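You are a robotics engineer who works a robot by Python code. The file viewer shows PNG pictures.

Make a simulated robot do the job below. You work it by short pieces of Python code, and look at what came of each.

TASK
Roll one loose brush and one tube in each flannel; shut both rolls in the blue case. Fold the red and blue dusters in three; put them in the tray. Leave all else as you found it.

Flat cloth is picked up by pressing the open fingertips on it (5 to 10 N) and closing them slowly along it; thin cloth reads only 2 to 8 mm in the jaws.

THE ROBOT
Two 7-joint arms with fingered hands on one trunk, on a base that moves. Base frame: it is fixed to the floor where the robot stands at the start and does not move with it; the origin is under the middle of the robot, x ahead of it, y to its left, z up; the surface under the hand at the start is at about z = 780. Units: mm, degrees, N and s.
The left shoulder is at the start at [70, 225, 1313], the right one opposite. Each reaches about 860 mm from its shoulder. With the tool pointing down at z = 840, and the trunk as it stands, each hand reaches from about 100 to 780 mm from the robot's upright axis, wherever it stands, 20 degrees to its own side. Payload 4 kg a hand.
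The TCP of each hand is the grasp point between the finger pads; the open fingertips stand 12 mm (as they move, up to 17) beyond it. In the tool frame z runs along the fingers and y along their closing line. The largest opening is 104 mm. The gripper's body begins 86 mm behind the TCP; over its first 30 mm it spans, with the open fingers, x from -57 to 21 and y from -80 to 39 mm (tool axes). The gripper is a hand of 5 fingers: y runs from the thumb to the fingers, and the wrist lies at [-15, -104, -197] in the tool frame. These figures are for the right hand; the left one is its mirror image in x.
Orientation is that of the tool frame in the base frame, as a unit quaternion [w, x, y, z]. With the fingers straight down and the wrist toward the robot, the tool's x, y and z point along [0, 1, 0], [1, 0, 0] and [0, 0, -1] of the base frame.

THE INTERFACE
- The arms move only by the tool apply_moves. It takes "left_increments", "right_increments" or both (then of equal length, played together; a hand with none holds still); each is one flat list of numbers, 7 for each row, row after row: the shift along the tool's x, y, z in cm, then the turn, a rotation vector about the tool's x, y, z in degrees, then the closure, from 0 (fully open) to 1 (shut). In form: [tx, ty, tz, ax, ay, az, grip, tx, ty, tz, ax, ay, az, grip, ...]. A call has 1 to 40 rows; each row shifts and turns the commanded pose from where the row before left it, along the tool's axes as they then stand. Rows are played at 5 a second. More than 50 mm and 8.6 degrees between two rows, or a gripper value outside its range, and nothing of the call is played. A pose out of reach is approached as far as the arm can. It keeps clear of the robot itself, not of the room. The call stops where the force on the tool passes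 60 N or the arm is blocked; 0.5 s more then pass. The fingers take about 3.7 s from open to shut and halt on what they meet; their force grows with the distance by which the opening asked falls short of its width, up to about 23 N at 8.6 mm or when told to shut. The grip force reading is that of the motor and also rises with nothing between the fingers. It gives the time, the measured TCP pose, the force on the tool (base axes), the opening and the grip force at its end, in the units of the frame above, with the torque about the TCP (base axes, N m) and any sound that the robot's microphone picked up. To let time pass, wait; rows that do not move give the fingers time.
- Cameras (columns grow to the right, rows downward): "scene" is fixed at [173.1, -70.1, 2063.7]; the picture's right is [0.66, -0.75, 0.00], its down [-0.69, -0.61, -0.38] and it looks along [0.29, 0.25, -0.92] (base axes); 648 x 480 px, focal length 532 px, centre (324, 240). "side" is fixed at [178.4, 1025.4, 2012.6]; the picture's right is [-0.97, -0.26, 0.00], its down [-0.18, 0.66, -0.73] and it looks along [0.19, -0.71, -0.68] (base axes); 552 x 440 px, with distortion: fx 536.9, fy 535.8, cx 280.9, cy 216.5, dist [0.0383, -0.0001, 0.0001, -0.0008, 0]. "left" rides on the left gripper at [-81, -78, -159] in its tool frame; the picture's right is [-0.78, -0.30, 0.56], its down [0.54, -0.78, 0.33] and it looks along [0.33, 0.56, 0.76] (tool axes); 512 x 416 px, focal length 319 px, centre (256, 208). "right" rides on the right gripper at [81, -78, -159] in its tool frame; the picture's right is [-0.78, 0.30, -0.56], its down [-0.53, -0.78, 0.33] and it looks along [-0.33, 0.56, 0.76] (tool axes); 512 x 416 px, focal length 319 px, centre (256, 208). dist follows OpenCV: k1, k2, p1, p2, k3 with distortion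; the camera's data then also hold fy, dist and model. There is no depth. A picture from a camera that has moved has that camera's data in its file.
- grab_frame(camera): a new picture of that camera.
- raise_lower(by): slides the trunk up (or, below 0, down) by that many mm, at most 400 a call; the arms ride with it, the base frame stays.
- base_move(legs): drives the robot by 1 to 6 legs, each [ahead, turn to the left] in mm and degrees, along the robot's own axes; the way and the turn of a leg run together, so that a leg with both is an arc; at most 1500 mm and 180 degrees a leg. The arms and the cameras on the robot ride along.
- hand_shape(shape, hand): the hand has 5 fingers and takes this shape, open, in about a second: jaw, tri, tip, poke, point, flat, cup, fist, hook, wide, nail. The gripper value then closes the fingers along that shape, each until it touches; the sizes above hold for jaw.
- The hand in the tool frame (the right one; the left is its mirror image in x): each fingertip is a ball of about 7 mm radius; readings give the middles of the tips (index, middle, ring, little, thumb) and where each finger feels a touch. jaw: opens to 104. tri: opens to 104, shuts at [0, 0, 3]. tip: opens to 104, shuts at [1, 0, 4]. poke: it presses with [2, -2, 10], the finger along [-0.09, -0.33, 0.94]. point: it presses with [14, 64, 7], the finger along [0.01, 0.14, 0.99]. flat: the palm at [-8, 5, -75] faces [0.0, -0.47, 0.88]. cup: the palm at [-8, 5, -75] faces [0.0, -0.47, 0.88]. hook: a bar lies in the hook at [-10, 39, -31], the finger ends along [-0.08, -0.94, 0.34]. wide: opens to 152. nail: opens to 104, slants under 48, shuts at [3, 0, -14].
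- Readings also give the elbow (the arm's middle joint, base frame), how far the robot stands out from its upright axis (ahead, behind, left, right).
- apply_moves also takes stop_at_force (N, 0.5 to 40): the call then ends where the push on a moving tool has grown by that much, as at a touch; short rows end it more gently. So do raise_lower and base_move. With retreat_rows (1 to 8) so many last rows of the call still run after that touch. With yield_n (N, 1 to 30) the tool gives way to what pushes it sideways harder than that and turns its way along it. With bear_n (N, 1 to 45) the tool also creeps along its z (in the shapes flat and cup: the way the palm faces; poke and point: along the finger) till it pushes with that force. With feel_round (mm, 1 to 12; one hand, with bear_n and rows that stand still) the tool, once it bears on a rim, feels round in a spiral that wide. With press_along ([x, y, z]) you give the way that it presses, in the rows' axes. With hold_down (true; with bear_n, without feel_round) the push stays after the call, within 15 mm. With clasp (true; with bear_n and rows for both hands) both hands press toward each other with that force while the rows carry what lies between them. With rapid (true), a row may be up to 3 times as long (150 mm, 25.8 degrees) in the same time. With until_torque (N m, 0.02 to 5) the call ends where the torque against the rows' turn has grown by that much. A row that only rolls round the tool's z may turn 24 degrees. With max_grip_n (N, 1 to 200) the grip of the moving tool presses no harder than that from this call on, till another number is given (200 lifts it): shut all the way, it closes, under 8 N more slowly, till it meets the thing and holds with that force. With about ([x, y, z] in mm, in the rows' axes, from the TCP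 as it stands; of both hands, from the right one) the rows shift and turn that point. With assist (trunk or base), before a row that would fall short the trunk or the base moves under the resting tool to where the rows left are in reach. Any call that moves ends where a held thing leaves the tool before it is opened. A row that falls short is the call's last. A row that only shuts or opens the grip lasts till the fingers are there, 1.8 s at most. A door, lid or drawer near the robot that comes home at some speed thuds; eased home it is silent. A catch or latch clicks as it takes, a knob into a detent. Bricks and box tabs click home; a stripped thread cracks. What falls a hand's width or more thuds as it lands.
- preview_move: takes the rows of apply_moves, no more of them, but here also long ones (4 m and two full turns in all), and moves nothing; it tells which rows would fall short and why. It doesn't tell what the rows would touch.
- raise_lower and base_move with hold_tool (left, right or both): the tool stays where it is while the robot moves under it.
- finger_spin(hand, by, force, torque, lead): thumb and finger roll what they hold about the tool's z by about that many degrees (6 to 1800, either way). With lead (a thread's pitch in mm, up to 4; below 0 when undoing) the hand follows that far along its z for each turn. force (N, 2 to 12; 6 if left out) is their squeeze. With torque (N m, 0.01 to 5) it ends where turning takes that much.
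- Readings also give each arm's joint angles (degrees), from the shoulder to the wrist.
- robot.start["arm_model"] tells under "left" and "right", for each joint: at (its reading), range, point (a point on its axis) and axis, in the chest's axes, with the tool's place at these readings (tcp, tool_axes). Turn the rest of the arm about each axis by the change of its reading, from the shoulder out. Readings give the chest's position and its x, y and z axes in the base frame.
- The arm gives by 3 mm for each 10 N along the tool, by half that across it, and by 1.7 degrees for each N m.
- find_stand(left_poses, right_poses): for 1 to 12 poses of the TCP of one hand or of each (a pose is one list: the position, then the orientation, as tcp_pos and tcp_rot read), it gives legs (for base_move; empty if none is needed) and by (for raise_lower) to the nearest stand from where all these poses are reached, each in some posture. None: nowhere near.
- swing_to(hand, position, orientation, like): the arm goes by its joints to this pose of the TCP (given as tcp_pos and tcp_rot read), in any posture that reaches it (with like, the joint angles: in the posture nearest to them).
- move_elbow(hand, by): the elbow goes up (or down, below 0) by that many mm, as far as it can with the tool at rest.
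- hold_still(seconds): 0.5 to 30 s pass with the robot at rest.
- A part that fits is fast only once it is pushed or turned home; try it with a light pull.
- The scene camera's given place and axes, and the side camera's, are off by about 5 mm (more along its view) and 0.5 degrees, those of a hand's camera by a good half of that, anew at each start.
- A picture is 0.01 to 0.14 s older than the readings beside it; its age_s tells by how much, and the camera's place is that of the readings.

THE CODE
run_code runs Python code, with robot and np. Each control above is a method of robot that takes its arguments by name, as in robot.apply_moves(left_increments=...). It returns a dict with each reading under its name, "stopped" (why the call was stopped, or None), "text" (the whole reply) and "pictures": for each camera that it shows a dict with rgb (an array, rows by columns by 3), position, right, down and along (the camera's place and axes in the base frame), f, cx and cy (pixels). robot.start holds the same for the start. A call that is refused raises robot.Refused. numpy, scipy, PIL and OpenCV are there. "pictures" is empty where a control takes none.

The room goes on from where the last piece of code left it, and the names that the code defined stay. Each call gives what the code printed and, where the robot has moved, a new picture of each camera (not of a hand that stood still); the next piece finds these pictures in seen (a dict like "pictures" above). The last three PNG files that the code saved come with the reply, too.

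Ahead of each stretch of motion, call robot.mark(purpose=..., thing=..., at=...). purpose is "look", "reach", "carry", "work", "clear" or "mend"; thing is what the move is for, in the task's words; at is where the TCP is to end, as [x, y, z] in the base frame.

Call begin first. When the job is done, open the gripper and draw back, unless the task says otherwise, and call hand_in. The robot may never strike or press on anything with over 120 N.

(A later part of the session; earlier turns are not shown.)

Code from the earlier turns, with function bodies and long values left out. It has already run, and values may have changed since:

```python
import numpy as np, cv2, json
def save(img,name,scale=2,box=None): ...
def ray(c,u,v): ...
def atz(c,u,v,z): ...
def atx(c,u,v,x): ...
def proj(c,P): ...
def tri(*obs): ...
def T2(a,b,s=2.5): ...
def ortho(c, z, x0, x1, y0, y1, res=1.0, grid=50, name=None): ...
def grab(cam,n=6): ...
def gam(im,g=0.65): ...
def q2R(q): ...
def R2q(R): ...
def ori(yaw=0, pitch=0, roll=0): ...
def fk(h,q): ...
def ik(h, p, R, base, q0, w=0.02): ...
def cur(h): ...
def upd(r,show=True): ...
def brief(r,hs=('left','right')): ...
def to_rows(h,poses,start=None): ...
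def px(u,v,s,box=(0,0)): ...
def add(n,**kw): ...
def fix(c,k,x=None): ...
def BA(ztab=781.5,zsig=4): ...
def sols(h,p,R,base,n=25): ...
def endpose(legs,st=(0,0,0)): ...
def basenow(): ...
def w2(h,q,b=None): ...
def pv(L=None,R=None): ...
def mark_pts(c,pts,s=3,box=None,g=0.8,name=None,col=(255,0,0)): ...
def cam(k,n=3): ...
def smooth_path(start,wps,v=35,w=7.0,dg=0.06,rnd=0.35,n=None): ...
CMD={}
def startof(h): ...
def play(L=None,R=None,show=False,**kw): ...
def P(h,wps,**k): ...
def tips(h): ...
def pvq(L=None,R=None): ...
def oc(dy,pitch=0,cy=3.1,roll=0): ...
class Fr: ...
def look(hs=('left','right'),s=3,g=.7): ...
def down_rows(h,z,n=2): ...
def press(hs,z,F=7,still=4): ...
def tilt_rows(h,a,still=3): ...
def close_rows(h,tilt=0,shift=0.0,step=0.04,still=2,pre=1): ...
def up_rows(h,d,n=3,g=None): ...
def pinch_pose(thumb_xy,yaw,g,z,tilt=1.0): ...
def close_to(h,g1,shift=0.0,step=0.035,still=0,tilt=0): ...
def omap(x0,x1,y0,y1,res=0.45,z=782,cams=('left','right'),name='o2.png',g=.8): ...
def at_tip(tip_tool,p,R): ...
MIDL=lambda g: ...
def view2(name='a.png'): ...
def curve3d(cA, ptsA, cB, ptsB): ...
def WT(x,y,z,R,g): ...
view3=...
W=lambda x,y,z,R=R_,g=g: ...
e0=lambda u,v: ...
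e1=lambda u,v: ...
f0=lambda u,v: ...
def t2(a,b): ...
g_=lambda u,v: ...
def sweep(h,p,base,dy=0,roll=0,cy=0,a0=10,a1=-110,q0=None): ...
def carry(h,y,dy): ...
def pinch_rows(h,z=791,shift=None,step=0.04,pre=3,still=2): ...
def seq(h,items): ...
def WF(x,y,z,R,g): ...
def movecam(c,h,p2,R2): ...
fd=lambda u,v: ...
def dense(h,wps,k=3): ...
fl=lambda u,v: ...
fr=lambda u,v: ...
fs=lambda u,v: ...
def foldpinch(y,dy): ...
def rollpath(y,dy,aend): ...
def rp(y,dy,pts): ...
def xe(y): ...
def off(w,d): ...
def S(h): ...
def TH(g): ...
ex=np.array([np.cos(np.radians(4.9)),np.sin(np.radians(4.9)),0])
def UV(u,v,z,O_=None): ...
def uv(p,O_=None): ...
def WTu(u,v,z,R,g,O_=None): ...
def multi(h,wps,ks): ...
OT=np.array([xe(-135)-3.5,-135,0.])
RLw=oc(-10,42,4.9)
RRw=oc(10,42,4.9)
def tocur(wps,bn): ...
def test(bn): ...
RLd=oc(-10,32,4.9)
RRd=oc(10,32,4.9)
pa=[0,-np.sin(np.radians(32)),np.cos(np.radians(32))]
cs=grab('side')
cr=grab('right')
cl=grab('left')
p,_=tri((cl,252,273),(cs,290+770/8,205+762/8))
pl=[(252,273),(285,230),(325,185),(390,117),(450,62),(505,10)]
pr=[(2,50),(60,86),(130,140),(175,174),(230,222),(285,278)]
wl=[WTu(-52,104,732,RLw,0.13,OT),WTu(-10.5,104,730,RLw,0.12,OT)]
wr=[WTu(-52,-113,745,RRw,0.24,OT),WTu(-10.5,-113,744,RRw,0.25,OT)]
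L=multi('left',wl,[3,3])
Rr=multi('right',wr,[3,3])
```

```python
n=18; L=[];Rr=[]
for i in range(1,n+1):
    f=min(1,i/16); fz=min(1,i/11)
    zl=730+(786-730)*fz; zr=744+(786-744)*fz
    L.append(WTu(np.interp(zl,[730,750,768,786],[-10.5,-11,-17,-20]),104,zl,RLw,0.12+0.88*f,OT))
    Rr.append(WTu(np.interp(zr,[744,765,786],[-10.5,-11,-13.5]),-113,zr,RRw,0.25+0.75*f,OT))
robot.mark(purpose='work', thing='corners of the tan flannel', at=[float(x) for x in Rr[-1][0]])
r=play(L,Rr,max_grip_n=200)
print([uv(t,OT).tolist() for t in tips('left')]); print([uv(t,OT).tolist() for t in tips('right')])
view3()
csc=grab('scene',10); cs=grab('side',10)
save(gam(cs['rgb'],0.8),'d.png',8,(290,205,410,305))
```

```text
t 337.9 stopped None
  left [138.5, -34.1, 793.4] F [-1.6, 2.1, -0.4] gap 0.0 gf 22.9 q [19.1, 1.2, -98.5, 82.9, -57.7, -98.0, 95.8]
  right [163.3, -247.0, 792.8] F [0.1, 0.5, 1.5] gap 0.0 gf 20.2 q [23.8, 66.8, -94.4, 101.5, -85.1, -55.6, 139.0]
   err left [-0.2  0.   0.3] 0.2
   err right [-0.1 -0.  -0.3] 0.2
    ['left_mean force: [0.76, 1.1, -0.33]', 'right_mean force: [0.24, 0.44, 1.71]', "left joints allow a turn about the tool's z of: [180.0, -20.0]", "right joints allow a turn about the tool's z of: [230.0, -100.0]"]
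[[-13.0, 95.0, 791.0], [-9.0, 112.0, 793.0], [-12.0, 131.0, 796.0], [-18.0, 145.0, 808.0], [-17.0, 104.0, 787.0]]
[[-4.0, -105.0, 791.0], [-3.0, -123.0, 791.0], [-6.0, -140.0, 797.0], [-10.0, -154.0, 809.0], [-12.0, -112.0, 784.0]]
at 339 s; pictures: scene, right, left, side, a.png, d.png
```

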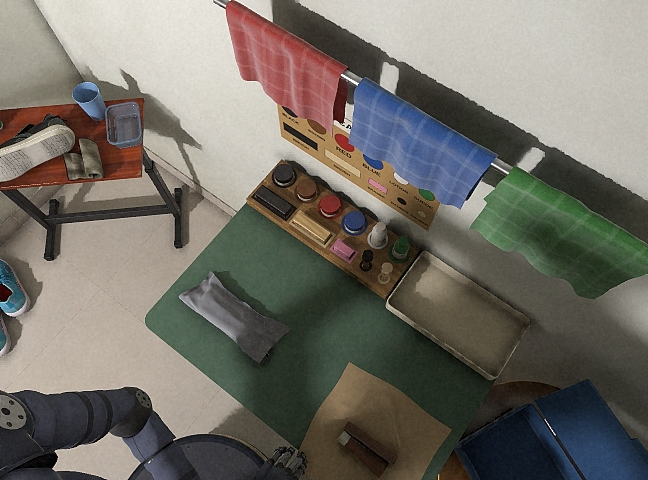

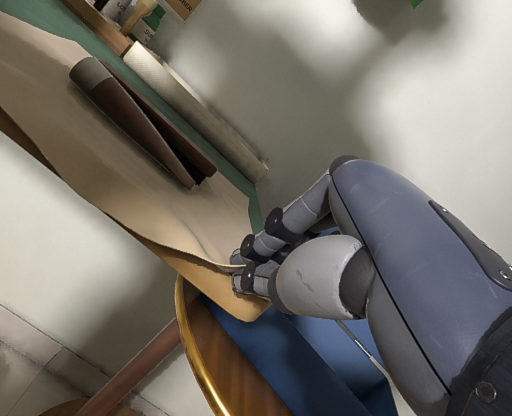

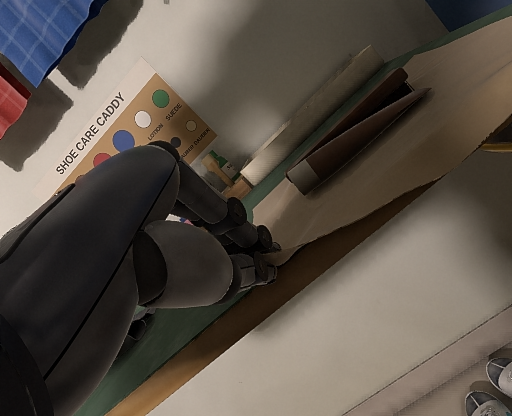

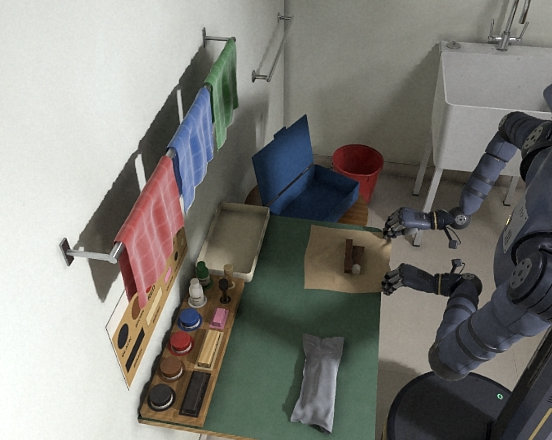

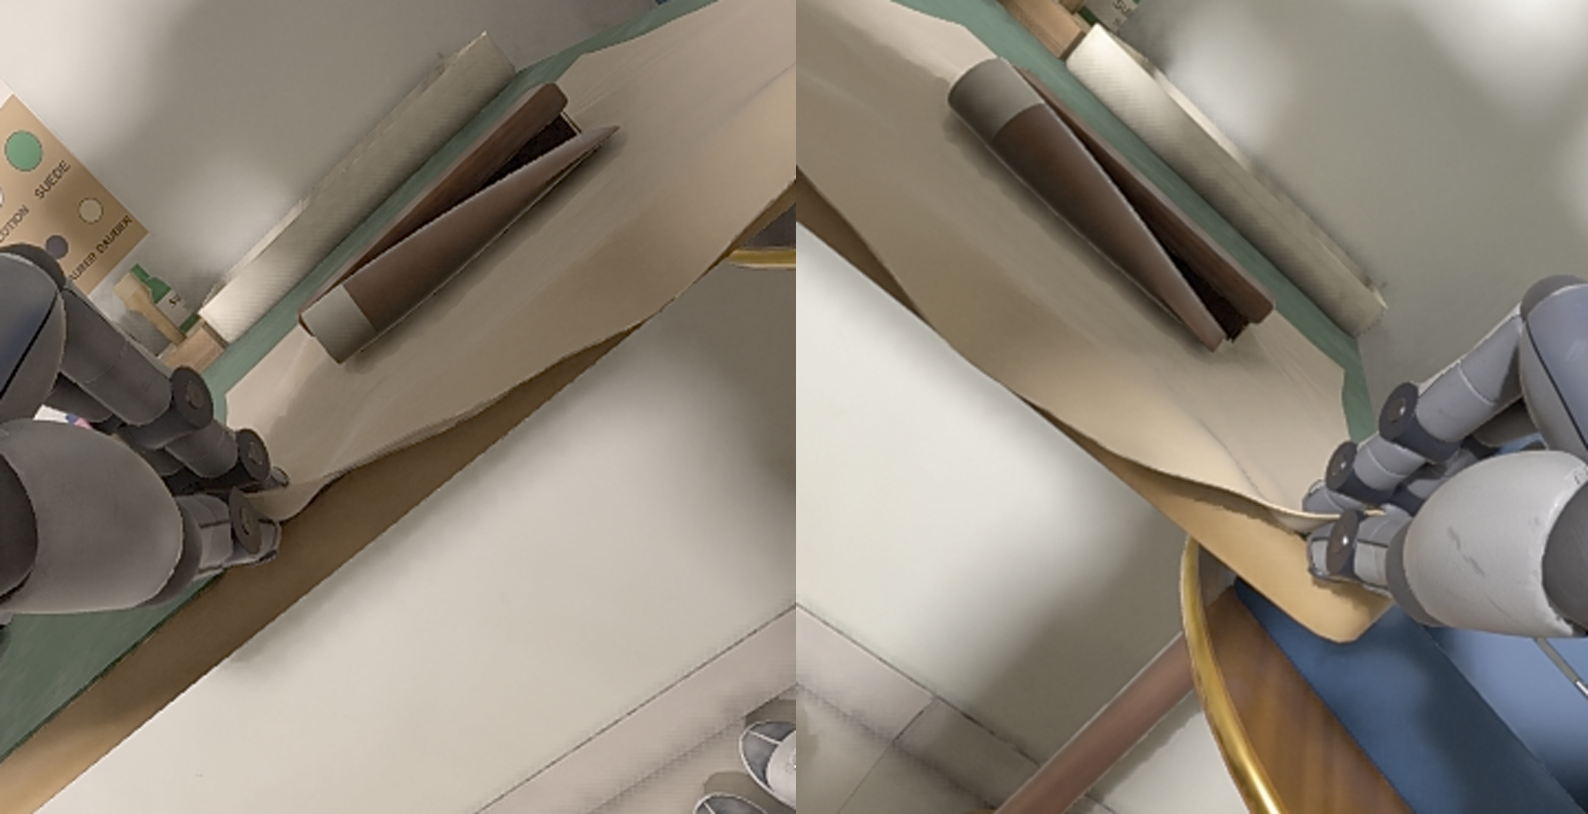

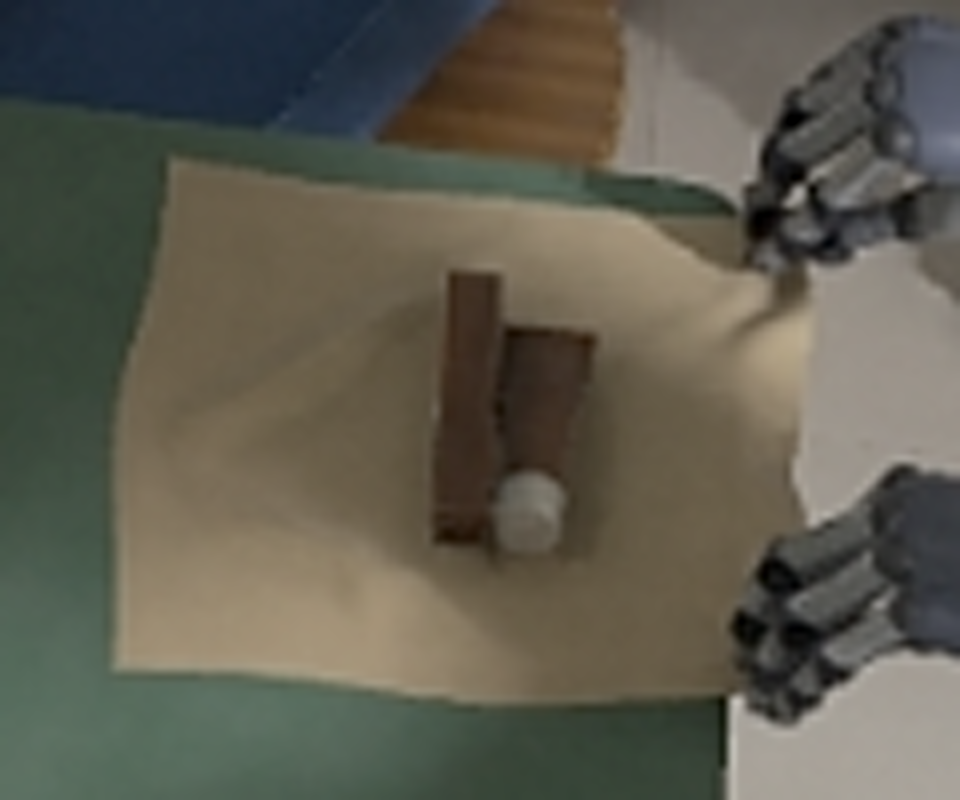

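```python
for nm,(u,v,z) in dict(brFR=(447,272,805),brNR=(501,273,805),brFL=(435,520,805),tailN=(597,333,785),tailF=(505,328,785),capN=(567,512,793),farR=(170,157,782),farL=(116,668,782),farM=(115,430,782)).items():
    print(nm,uv(atz(cs,290+u/8,205+v/8,z),OT))
pathl=[(-8,825,34),(22,853,20),(62,863,4),(100,850,-12),(122,826,-20),(130,802,-22)]
pathr=[(-3,820,34),(22,845,20),(58,853,4),(94,843,-12),(115,823,-20),(123,802,-22)]
wl=[(UV(u,v,z,OT),oc(-10,p_,4.9),1) for (u,z,p_),v in zip(pathl,[104,106,108,108,108,108])]
wr=[(UV(u,v,z,OT),oc(10,p_,4.9),1) for (u,z,p_),v in zip(pathr,[-113,-115,-116,-116,-116,-116])]
L=smooth_path(S('left'),wl,n=19); Rr=smooth_path(S('right'),wr,n=19)
if pvq(L,Rr):
    robot.mark(purpose='work', thing='roll the tan flannel', at=[float(x) for x in wr[-1][0]])
    r=play(L,Rr)
    view3()
    cs=grab('side'); save(gam(cs['rgb'],0.8),'d.png',8,(290,205,410,305))
```

```text
brFR [120. -57. 805.]
brNR [ 99. -60. 805.]
brFL [113.  74. 805.]
tailN [ 59. -53. 785.]
tailF [ 95. -50. 785.]
capN [ 64.  51. 793.]
farR [ 239. -127.  782.]
farL [222. 146. 782.]
farM [239.  29. 782.]
PREVIEW 19 every row is in reach
t 343.3 stopped None
  left [283.8, -16.9, 802.2] F [-1.4, 1.0, 1.8] gap 0.0 gf 23.1 q [35.4, 0.5, -51.8, 74.8, 17.9, -84.6, 51.8]
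  right [295.3, -239.8, 801.3] F [-1.4, -0.2, 1.2] gap 0.0 gf 22.9 q [79.8, 42.9, -119.1, 77.8, 88.2, -37.5, 18.1]
   err left [ 0.4 -0.6  0.2] 0.3
   err right [-0.3  0.3 -0.7] 0.1
    ["left joints allow a turn about the tool's z of: [100.0, -40.0]", "right joints allow a turn about the tool's z of: [130.0, -70.0]"]
at 345 s; pictures: scene, right, left, side, a.png, d.png
```

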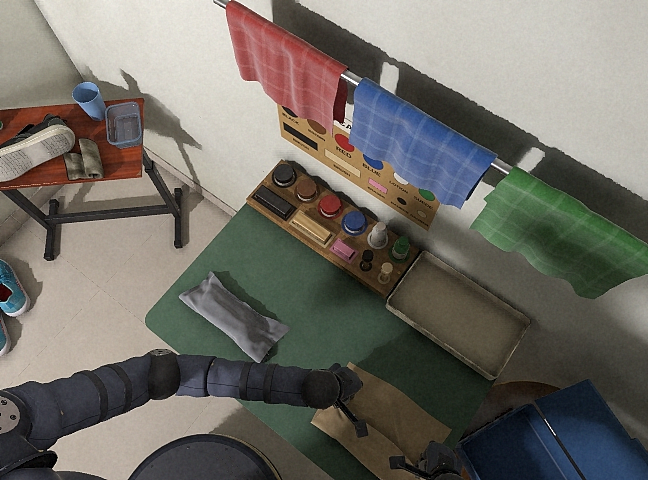

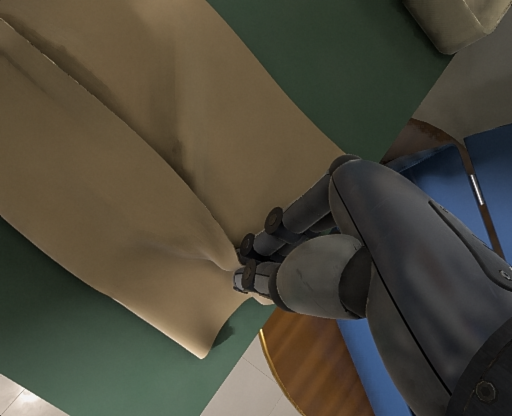

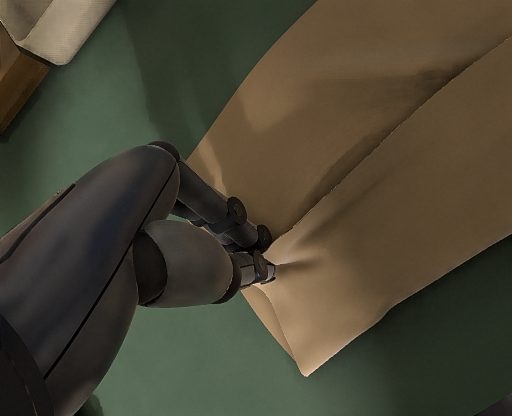

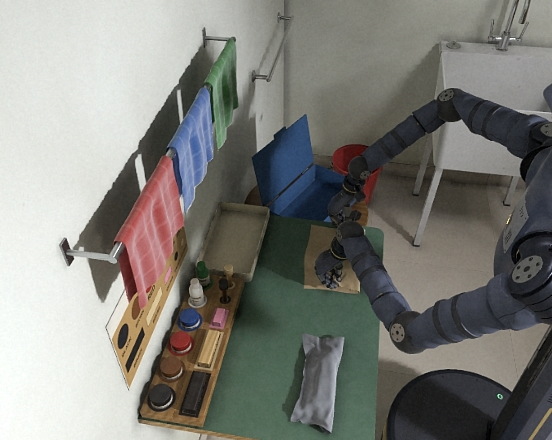

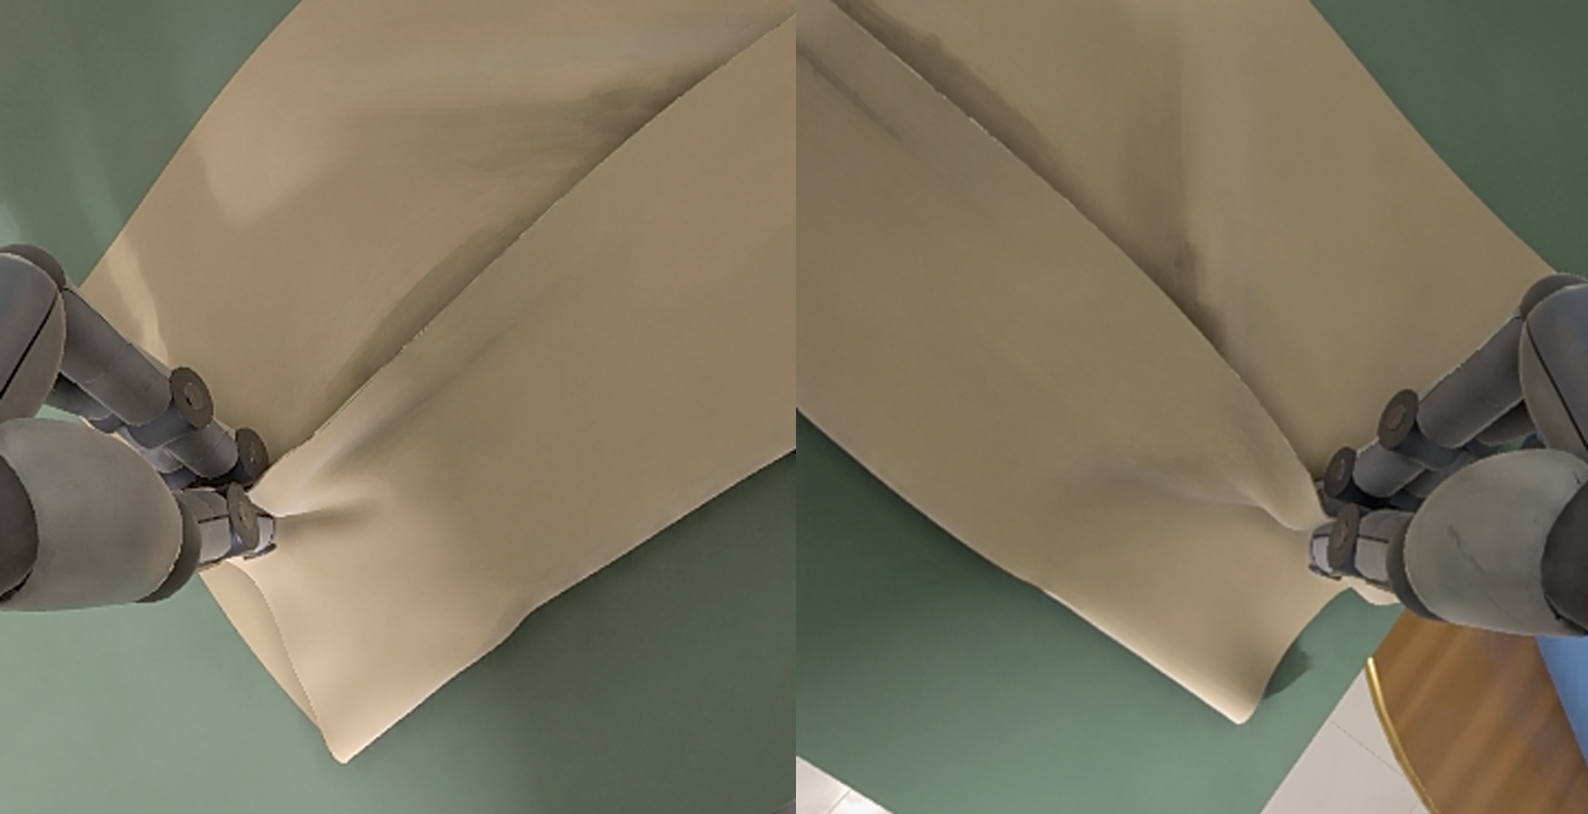

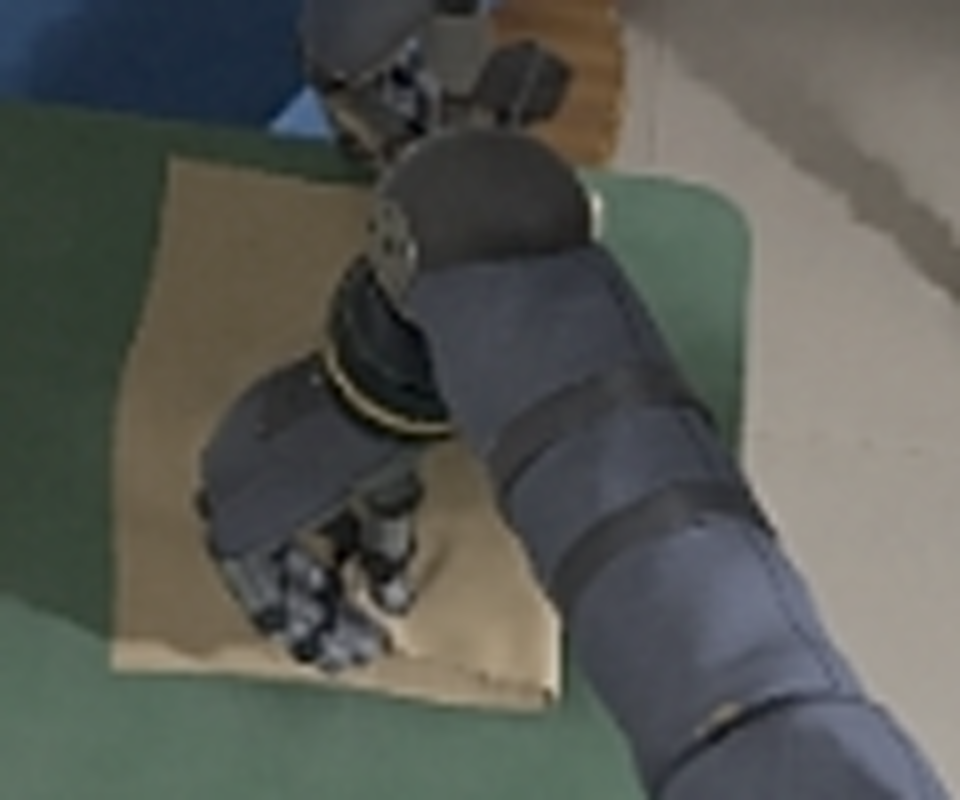

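```python
cr=grab('right'); cl=grab('left')
for q,e in curve3d(cl,[(340,188),(380,145),(420,108),(460,75),(505,42)],cr,[(2,18),(70,77),(130,125),(175,170),(215,220)]): print('edge',uv(q,OT),e)
print([uv(atz(cl,u,v,790),OT).tolist() for u,v in [(305,376),(395,304),(508,238)]],[uv(atz(cr,u,v,790),OT).tolist() for u,v in [(203,358),(100,292),(2,217)]])
print([uv(t,OT).tolist() for t in tips('left')]); print([uv(t,OT).tolist() for t in tips('right')])
```

```text
edge [134.  44. 810.] [0.0, 0.0]
edge [144.   8. 771.] [0.0, 0.0]
edge [155. -40. 715.] [0.4, 0.4]
edge [130. -20. 839.] [0.8, 0.8]
edge [127. -32. 850.] [0.4, 0.4]
[[66.0, 132.0, 790.0], [69.0, 64.0, 790.0], [63.0, 1.0, 790.0]] [[65.0, -131.0, 790.0], [61.0, -60.0, 790.0], [62.0, 0.0, 790.0]]
[[130.0, 99.0, 798.0], [134.0, 112.0, 793.0], [135.0, 135.0, 800.0], [142.0, 149.0, 810.0], [125.0, 108.0, 799.0]]
[[123.0, -107.0, 796.0], [124.0, -123.0, 793.0], [128.0, -144.0, 800.0], [137.0, -158.0, 809.0], [117.0, -116.0, 799.0]]
at 345 s; pictures: none, as the robot has not moved
```

```python
wl=[WTu(125,108,800,oc(-10,-11,4.9),0.85,OT),WTu(127,108,798,oc(-10,-2,4.9),0.72,OT),WTu(150,109,797,oc(-10,1,4.9),0.68,OT),WTu(160,112,818,oc(-10,4,4.9),0.62,OT),WTu(130,170,870,oc(-8,12,4.9),0.5,OT),WTu(30,260,870,oc(-6,24,4.9),0.4,OT),WTu(-50,290,850,oc(-6,34,4.9),0.3,OT)]
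wr=[WTu(117,-116,800,oc(10,-11,4.9),0.85,OT),WTu(119,-116,798,oc(10,-2,4.9),0.72,OT),WTu(142,-117,797,oc(10,1,4.9),0.68,OT),WTu(152,-118,818,oc(10,4,4.9),0.62,OT),WTu(120,-100,860,oc(8,3,4.9),0.5,OT),WTu(65,-40,865,oc(4,1,4.9),0.38,OT),(UV(86,8,850,OT),oc(0,0,4.9),0.3)]
ks=[3,3,3,2,3,4,3]
L=multi('left',wl,ks); Rr=multi('right',wr,ks)
if pvq(L,Rr):
    robot.mark(purpose='reach', thing='tan flannel with brush and tube', at=[float(x) for x in wr[-1][0]])
    r=play(L,Rr)
    view3()
    cs=grab('side'); save(gam(cs['rgb'],0.8),'d.png',8,(290,205,410,305))
    csc=grab('scene'); save(gam(csc['rgb'],0.7),'s.png',6,(290,330,490,480))
```

```text
PREVIEW 21 every row is in reach
t 349.8 stopped None
  left [123.4, 148.1, 876.5] F [0.8, 0.3, -1.5] gap 71.9 gf 0.0 q [5.4, 34.8, -82.7, 128.2, -61.2, -93.1, 83.3]
  right [248.3, -120.0, 849.2] F [-0.1, -0.5, 0.0] gap 71.3 gf 0.1 q [66.3, 48.3, -103.2, 114.4, 22.6, -57.4, 80.3]
   err left [-0.7  0.  -0.2] 0.3
   err right [ 0.2 -0.3 -0.8] 0.5
    ["left joints allow a turn about the tool's z of: [280.0, -90.0]", "right joints allow a turn about the tool's z of: [120.0, -50.0]"]
at 350 s; pictures: scene, right, left, side, a.png, d.png, s.png
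```

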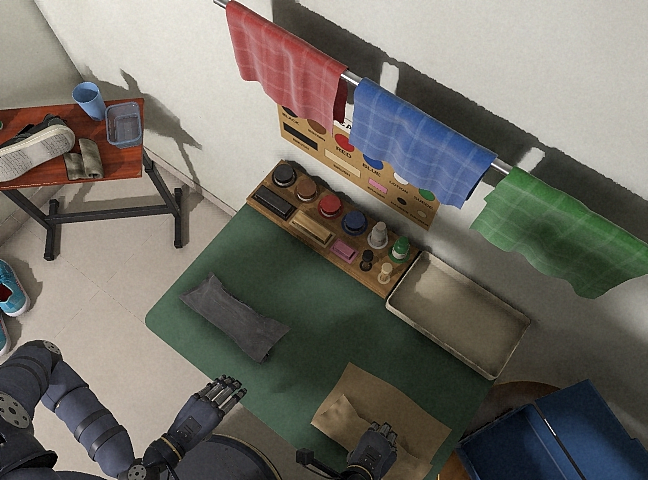

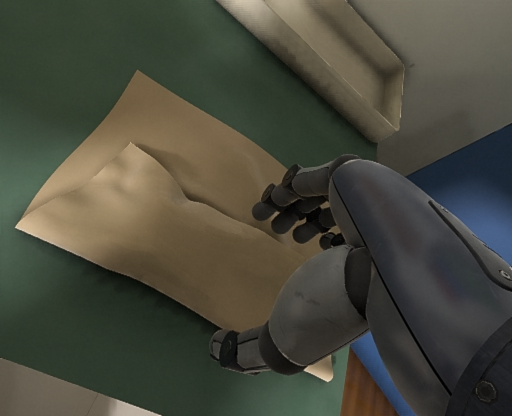

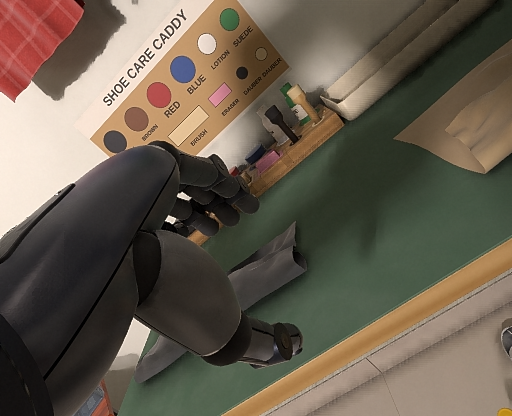

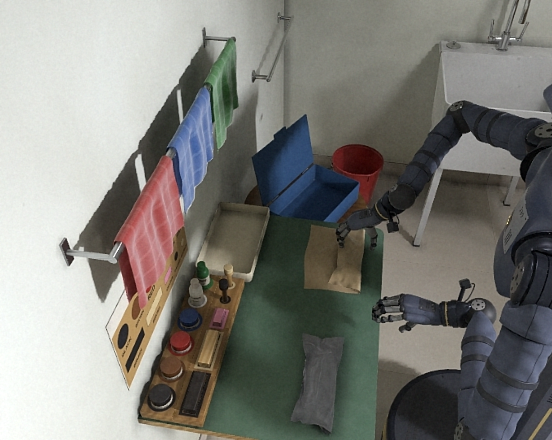

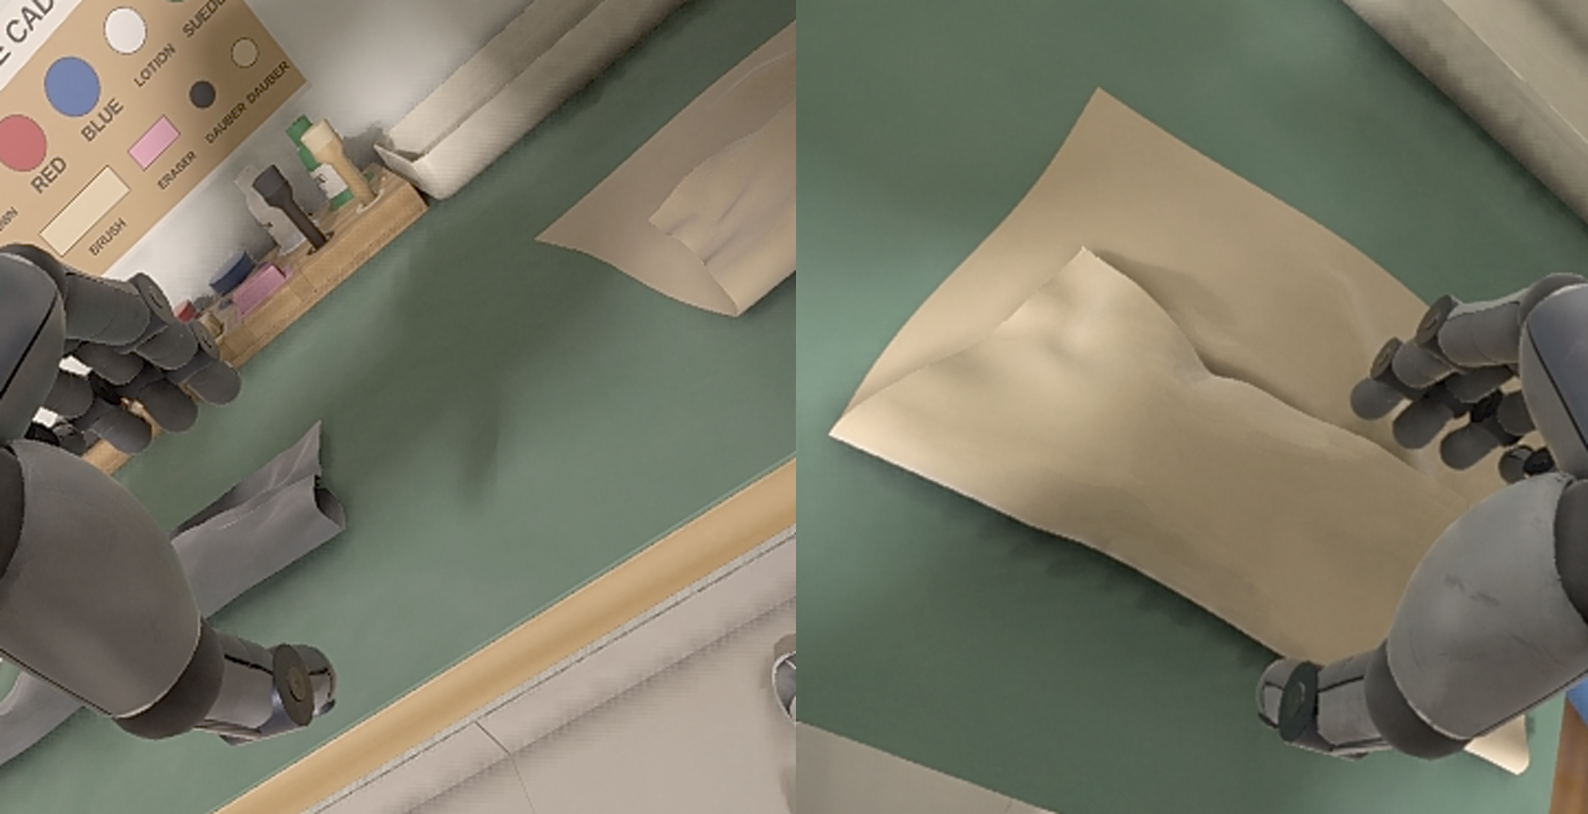

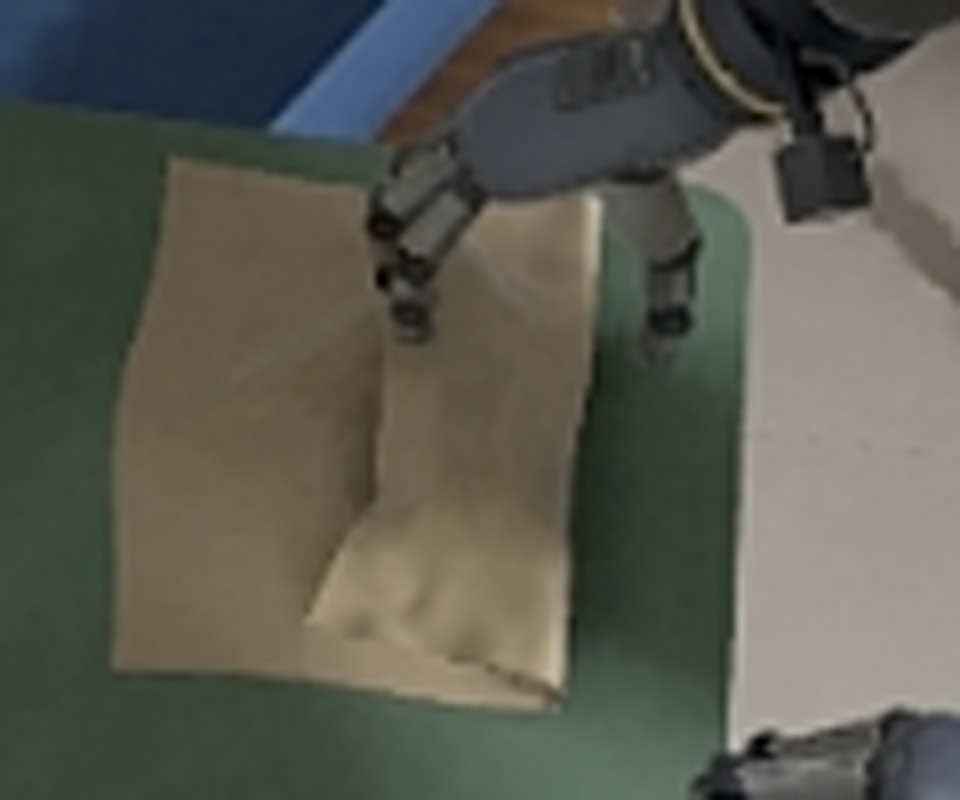

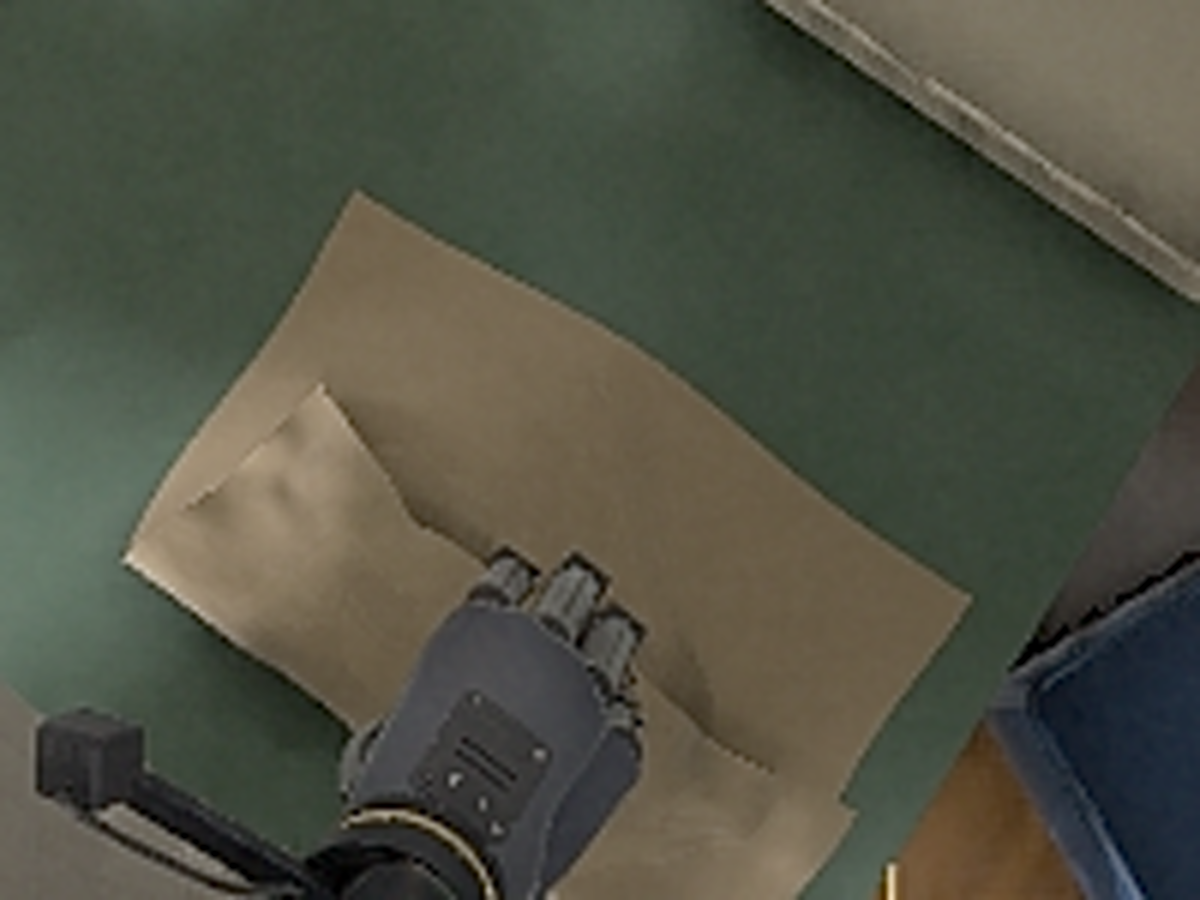

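```python
cr=grab('right')
pe=[(131,143),(165,170),(188,199),(215,208),(250,225),(283,241)]
ps=[(290+u/8,205+v/8) for u,v in [(305,622),(340,550),(374,500),(380,420),(386,330)]]
for q,e in curve3d(cr,pe,cs,ps): print('edge',uv(q,OT),e)
pe=[(16,228),(70,254),(130,277),(170,297),(215,324)]
ps=[(290+u/8,205+v/8) for u,v in [(566,700),(571,560),(577,450),(592,350),(602,200)]]
for q,e in curve3d(cr,pe,cs,ps): print('near',uv(q,OT),e)
print([uv(t,OT).tolist() for t in tips('right')])
save(gam(cr['rgb'],0.7),'r.png',4,(0,120,320,380))
```

```text
edge [154. 107. 785.] [0.0, 0.0]
edge [141.  76. 800.] [0.0, 0.0]
edge [137.  49. 790.] [0.0, 0.0]
edge [138.  29. 798.] [0.0, 0.0]
edge [140.  -2. 803.] [0.1, 0.1]
edge [143. -34. 799.] [5.2, 5.2]
near [ 59. 127. 792.] [0.0, 0.0]
near [ 60.  96. 789.] [0.1, 0.1]
near [ 62.  60. 797.] [0.1, 0.1]
near [ 63.  30. 795.] [0.0, 0.0]
near [ 61. -10. 789.] [0.0, 0.0]
[[130.0, 13.0, 844.0], [129.0, -4.0, 845.0], [130.0, -21.0, 849.0], [128.0, -35.0, 860.0], [42.0, 9.0, 847.0]]
at 350 s; pictures: r.png
```

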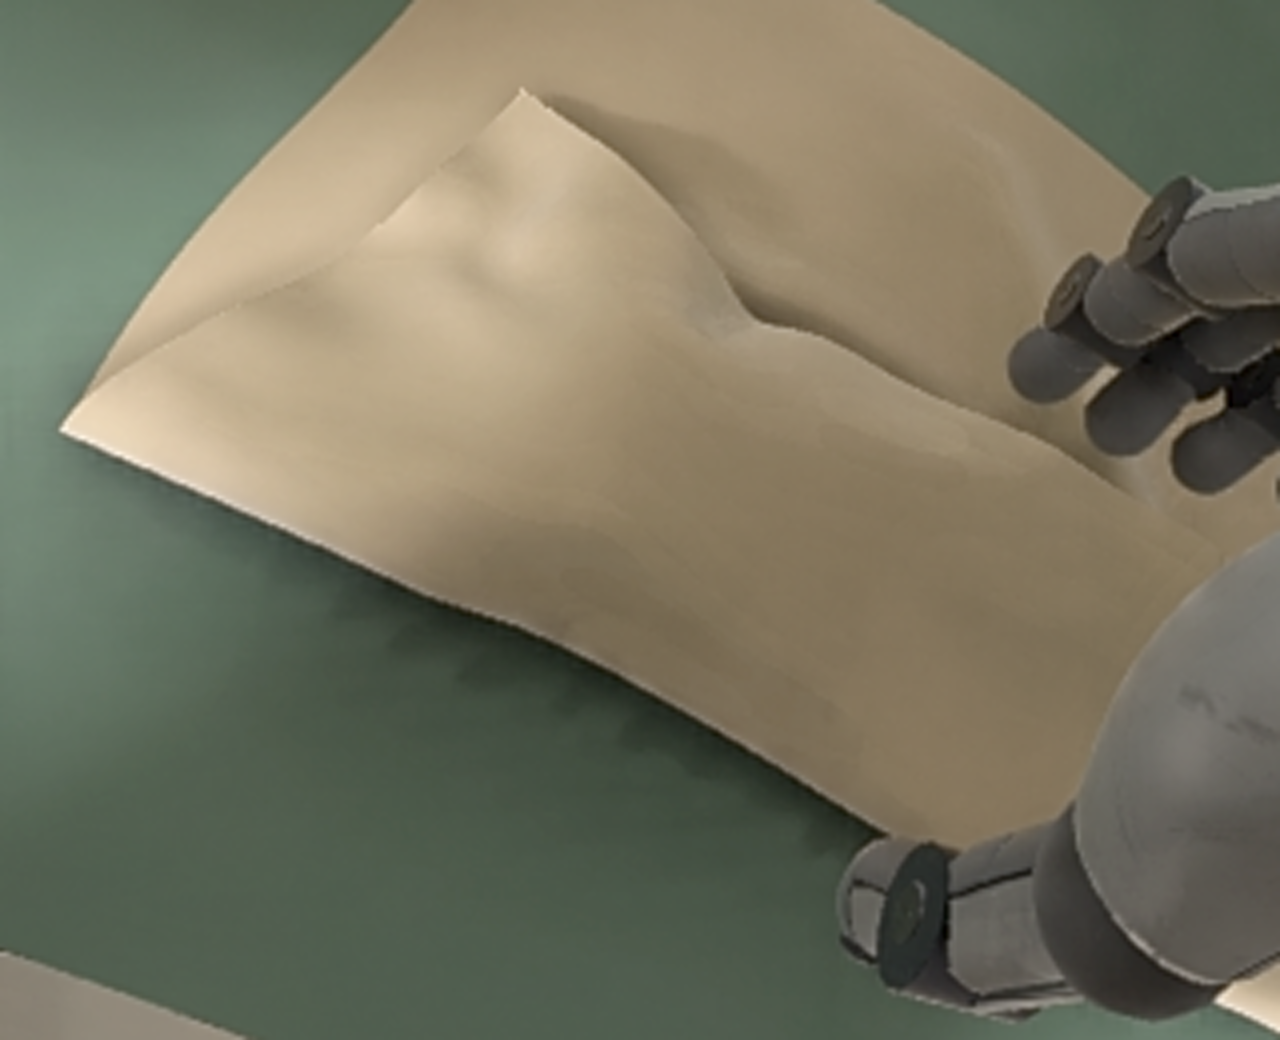

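```python
Rg=oc(0,0,4.9)
Rr=multi('right',[(UV(91,16,815,OT),Rg,0.33),(UV(91,16,794,OT),Rg,0.34)],[3,4])
robot.mark(purpose='reach', thing='tan flannel with brush and tube', at=[float(x) for x in Rr[-1][0]])
r=play(None,Rr)
Rr=[(UV(91,16,794,OT),Rg,g) for g in np.arange(0.38,0.76,0.04)]+[(UV(91,16,794,OT),Rg,0.78)]*2
r=play(None,Rr,max_grip_n=6)
print([uv(t,OT).tolist() for t in tips('right')])
view3()
cs=grab('side'); save(gam(cs['rgb'],0.8),'d.png',8,(290,205,410,305))
```

```text
t 351.7 stopped None
  right [252.5, -111.4, 793.1] F [-0.1, 1.4, 1.2] gap 68.7 gf 0.1 q [60.3, 43.4, -104.1, 105.7, 16.2, -53.3, 83.5]
   err right [ 0.1 -0.1 -0.9] 0.5
    ["right joints allow a turn about the tool's z of: [130.0, -50.0]"]
t 354.6 stopped None
  right [252.6, -111.5, 793.0] F [-0.6, 1.7, 1.3] gap 40.0 gf 5.7 q [60.3, 43.4, -104.1, 105.7, 16.2, -53.3, 83.5]
   err right [ 0.2 -0.2 -1. ] 0.5
    ['left_mean force: [1.04, 0.6, -1.22]', 'right_mean force: [-0.14, 1.56, 1.29]', 'right_touch: [-, -, -, -, [0.1, -20.2, 1.0]]', "right joints allow a turn about the tool's z of: [130.0, -50.0]"]
[[119.0, 22.0, 789.0], [118.0, 5.0, 790.0], [116.0, -13.0, 791.0], [117.0, -27.0, 805.0], [64.0, 17.0, 790.0]]
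at 355 s; pictures: scene, right, side, a.png, d.png
```

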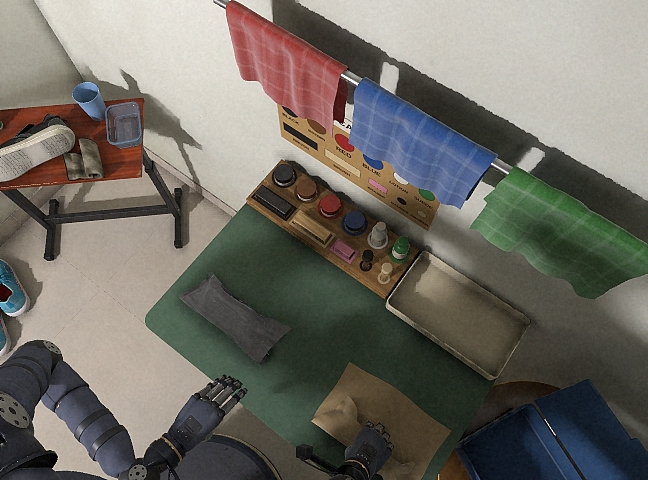

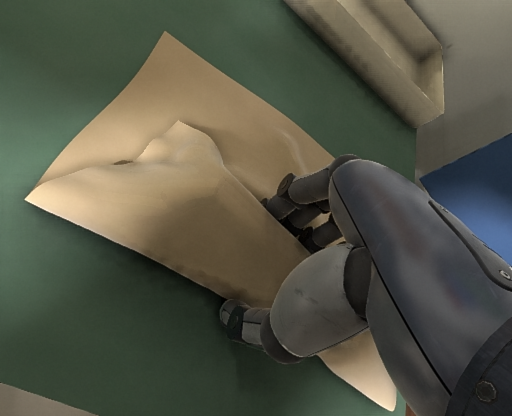

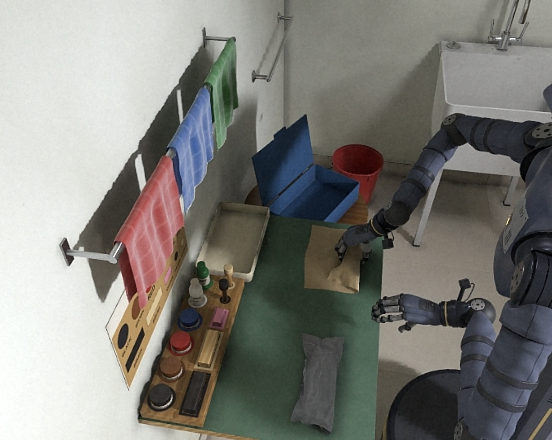

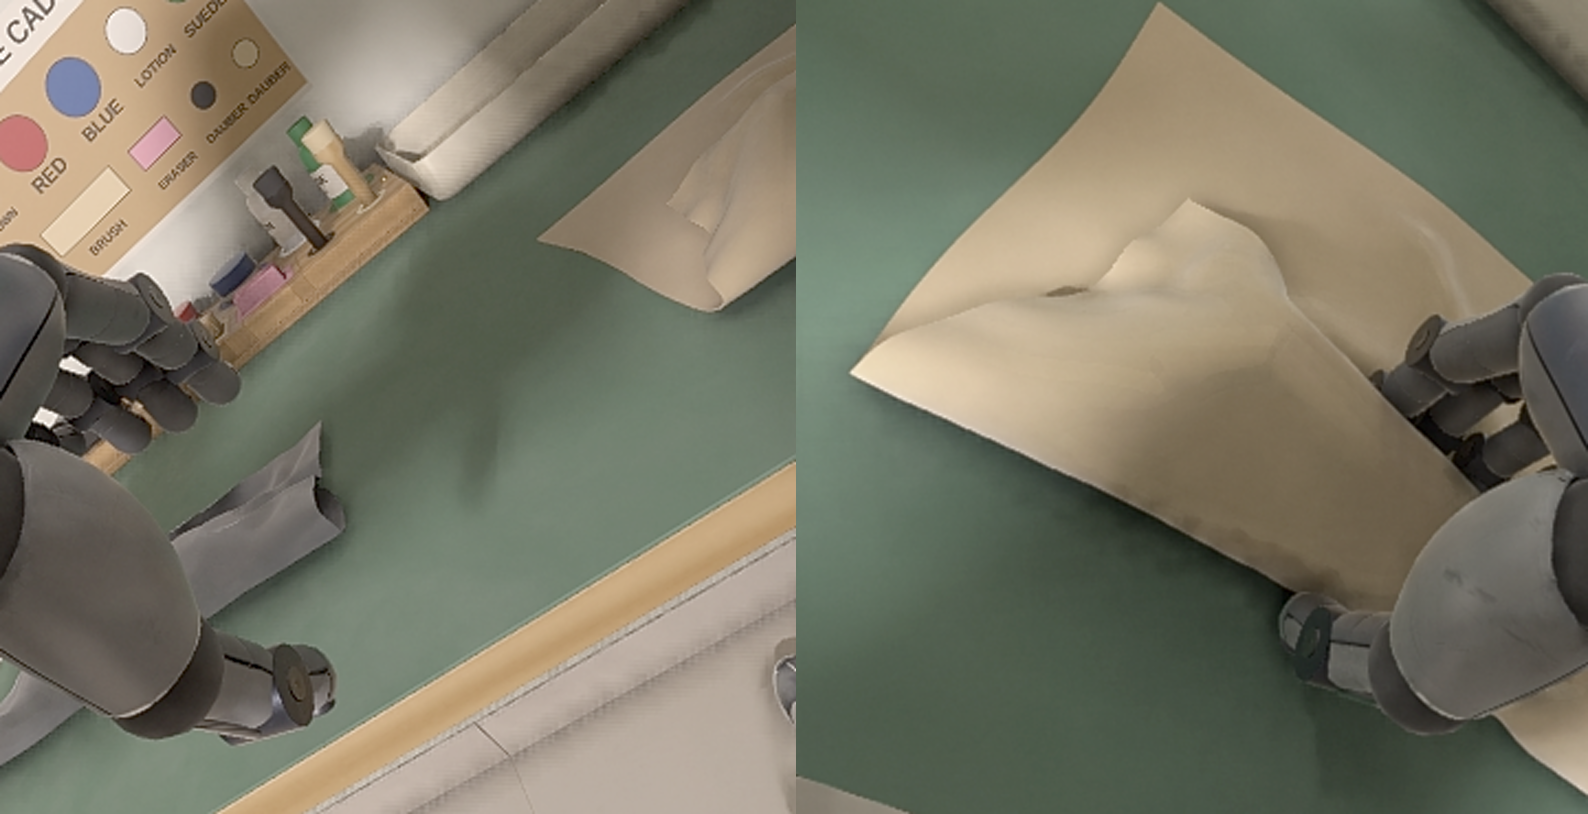

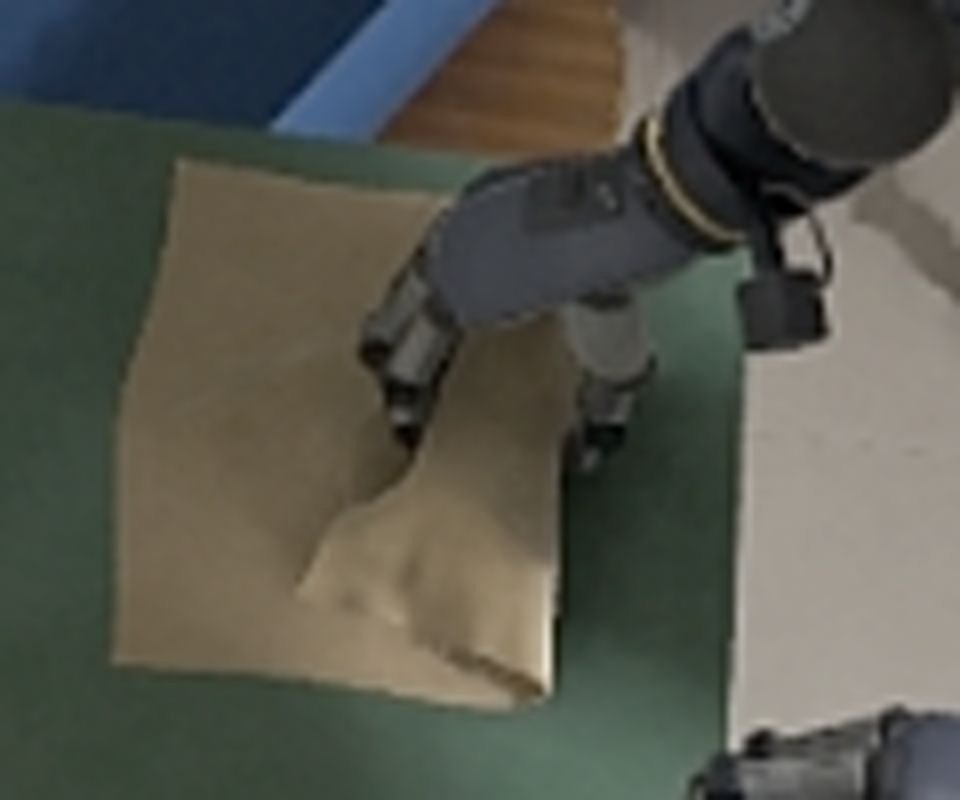

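```python
Rr=multi('right',[(UV(91,16,802,OT),Rg,0.78),(UV(93,17,840,OT),Rg,0.78)],[2,4])
robot.mark(purpose='work', thing='tan flannel with brush and tube', at=[float(x) for x in Rr[-1][0]])
r=play(None,Rr,max_grip_n=7)
view3()
cs=grab('side'); save(gam(cs['rgb'],0.8),'d.png',8,(290,195,410,305))
def laypath(v0,uf=122):
    return [(UV(110,20,920,OT),oc(0,0,4.9),0.78),(UV(110,25,1000,OT),oc(25,0,4.9),0.78),(UV(80,v0,1005,OT),oc(100,0,4.9),0.78),(UV(30,v0,1000,OT),oc(180,0,4.9),0.78),(UV(-55,v0,985,OT),oc(180,0,4.9),0.78),(UV(-58,v0,880,OT),oc(180,0,4.9),0.78),(UV(10,v0,835,OT),oc(180,0,4.9),0.78),(UV(uf,v0,795,OT),oc(180,0,4.9),0.78)]
for v0 in (15,35):
    pvq(None,multi('right',laypath(v0),[2,3,7,7,2,3,3,4]))
```

```text
t 356.5 stopped None
  right [253.8, -110.5, 839.2] F [-0.2, 0.6, -1.3] gap 40.0 gf 6.8 q [65.7, 45.8, -103.6, 112.1, 21.9, -57.2, 81.2]
   err right [-0.5 -0.4 -0.8] 0.5
    ['right_touch: [-, -, -, -, [0.0, -19.2, 1.2]]', "right joints allow a turn about the tool's z of: [120.0, -50.0]"]
PREVIEW 31 every row is in reach
PREVIEW 31 every row is in reach
at 357 s; pictures: scene, right, side, a.png, d.png
```

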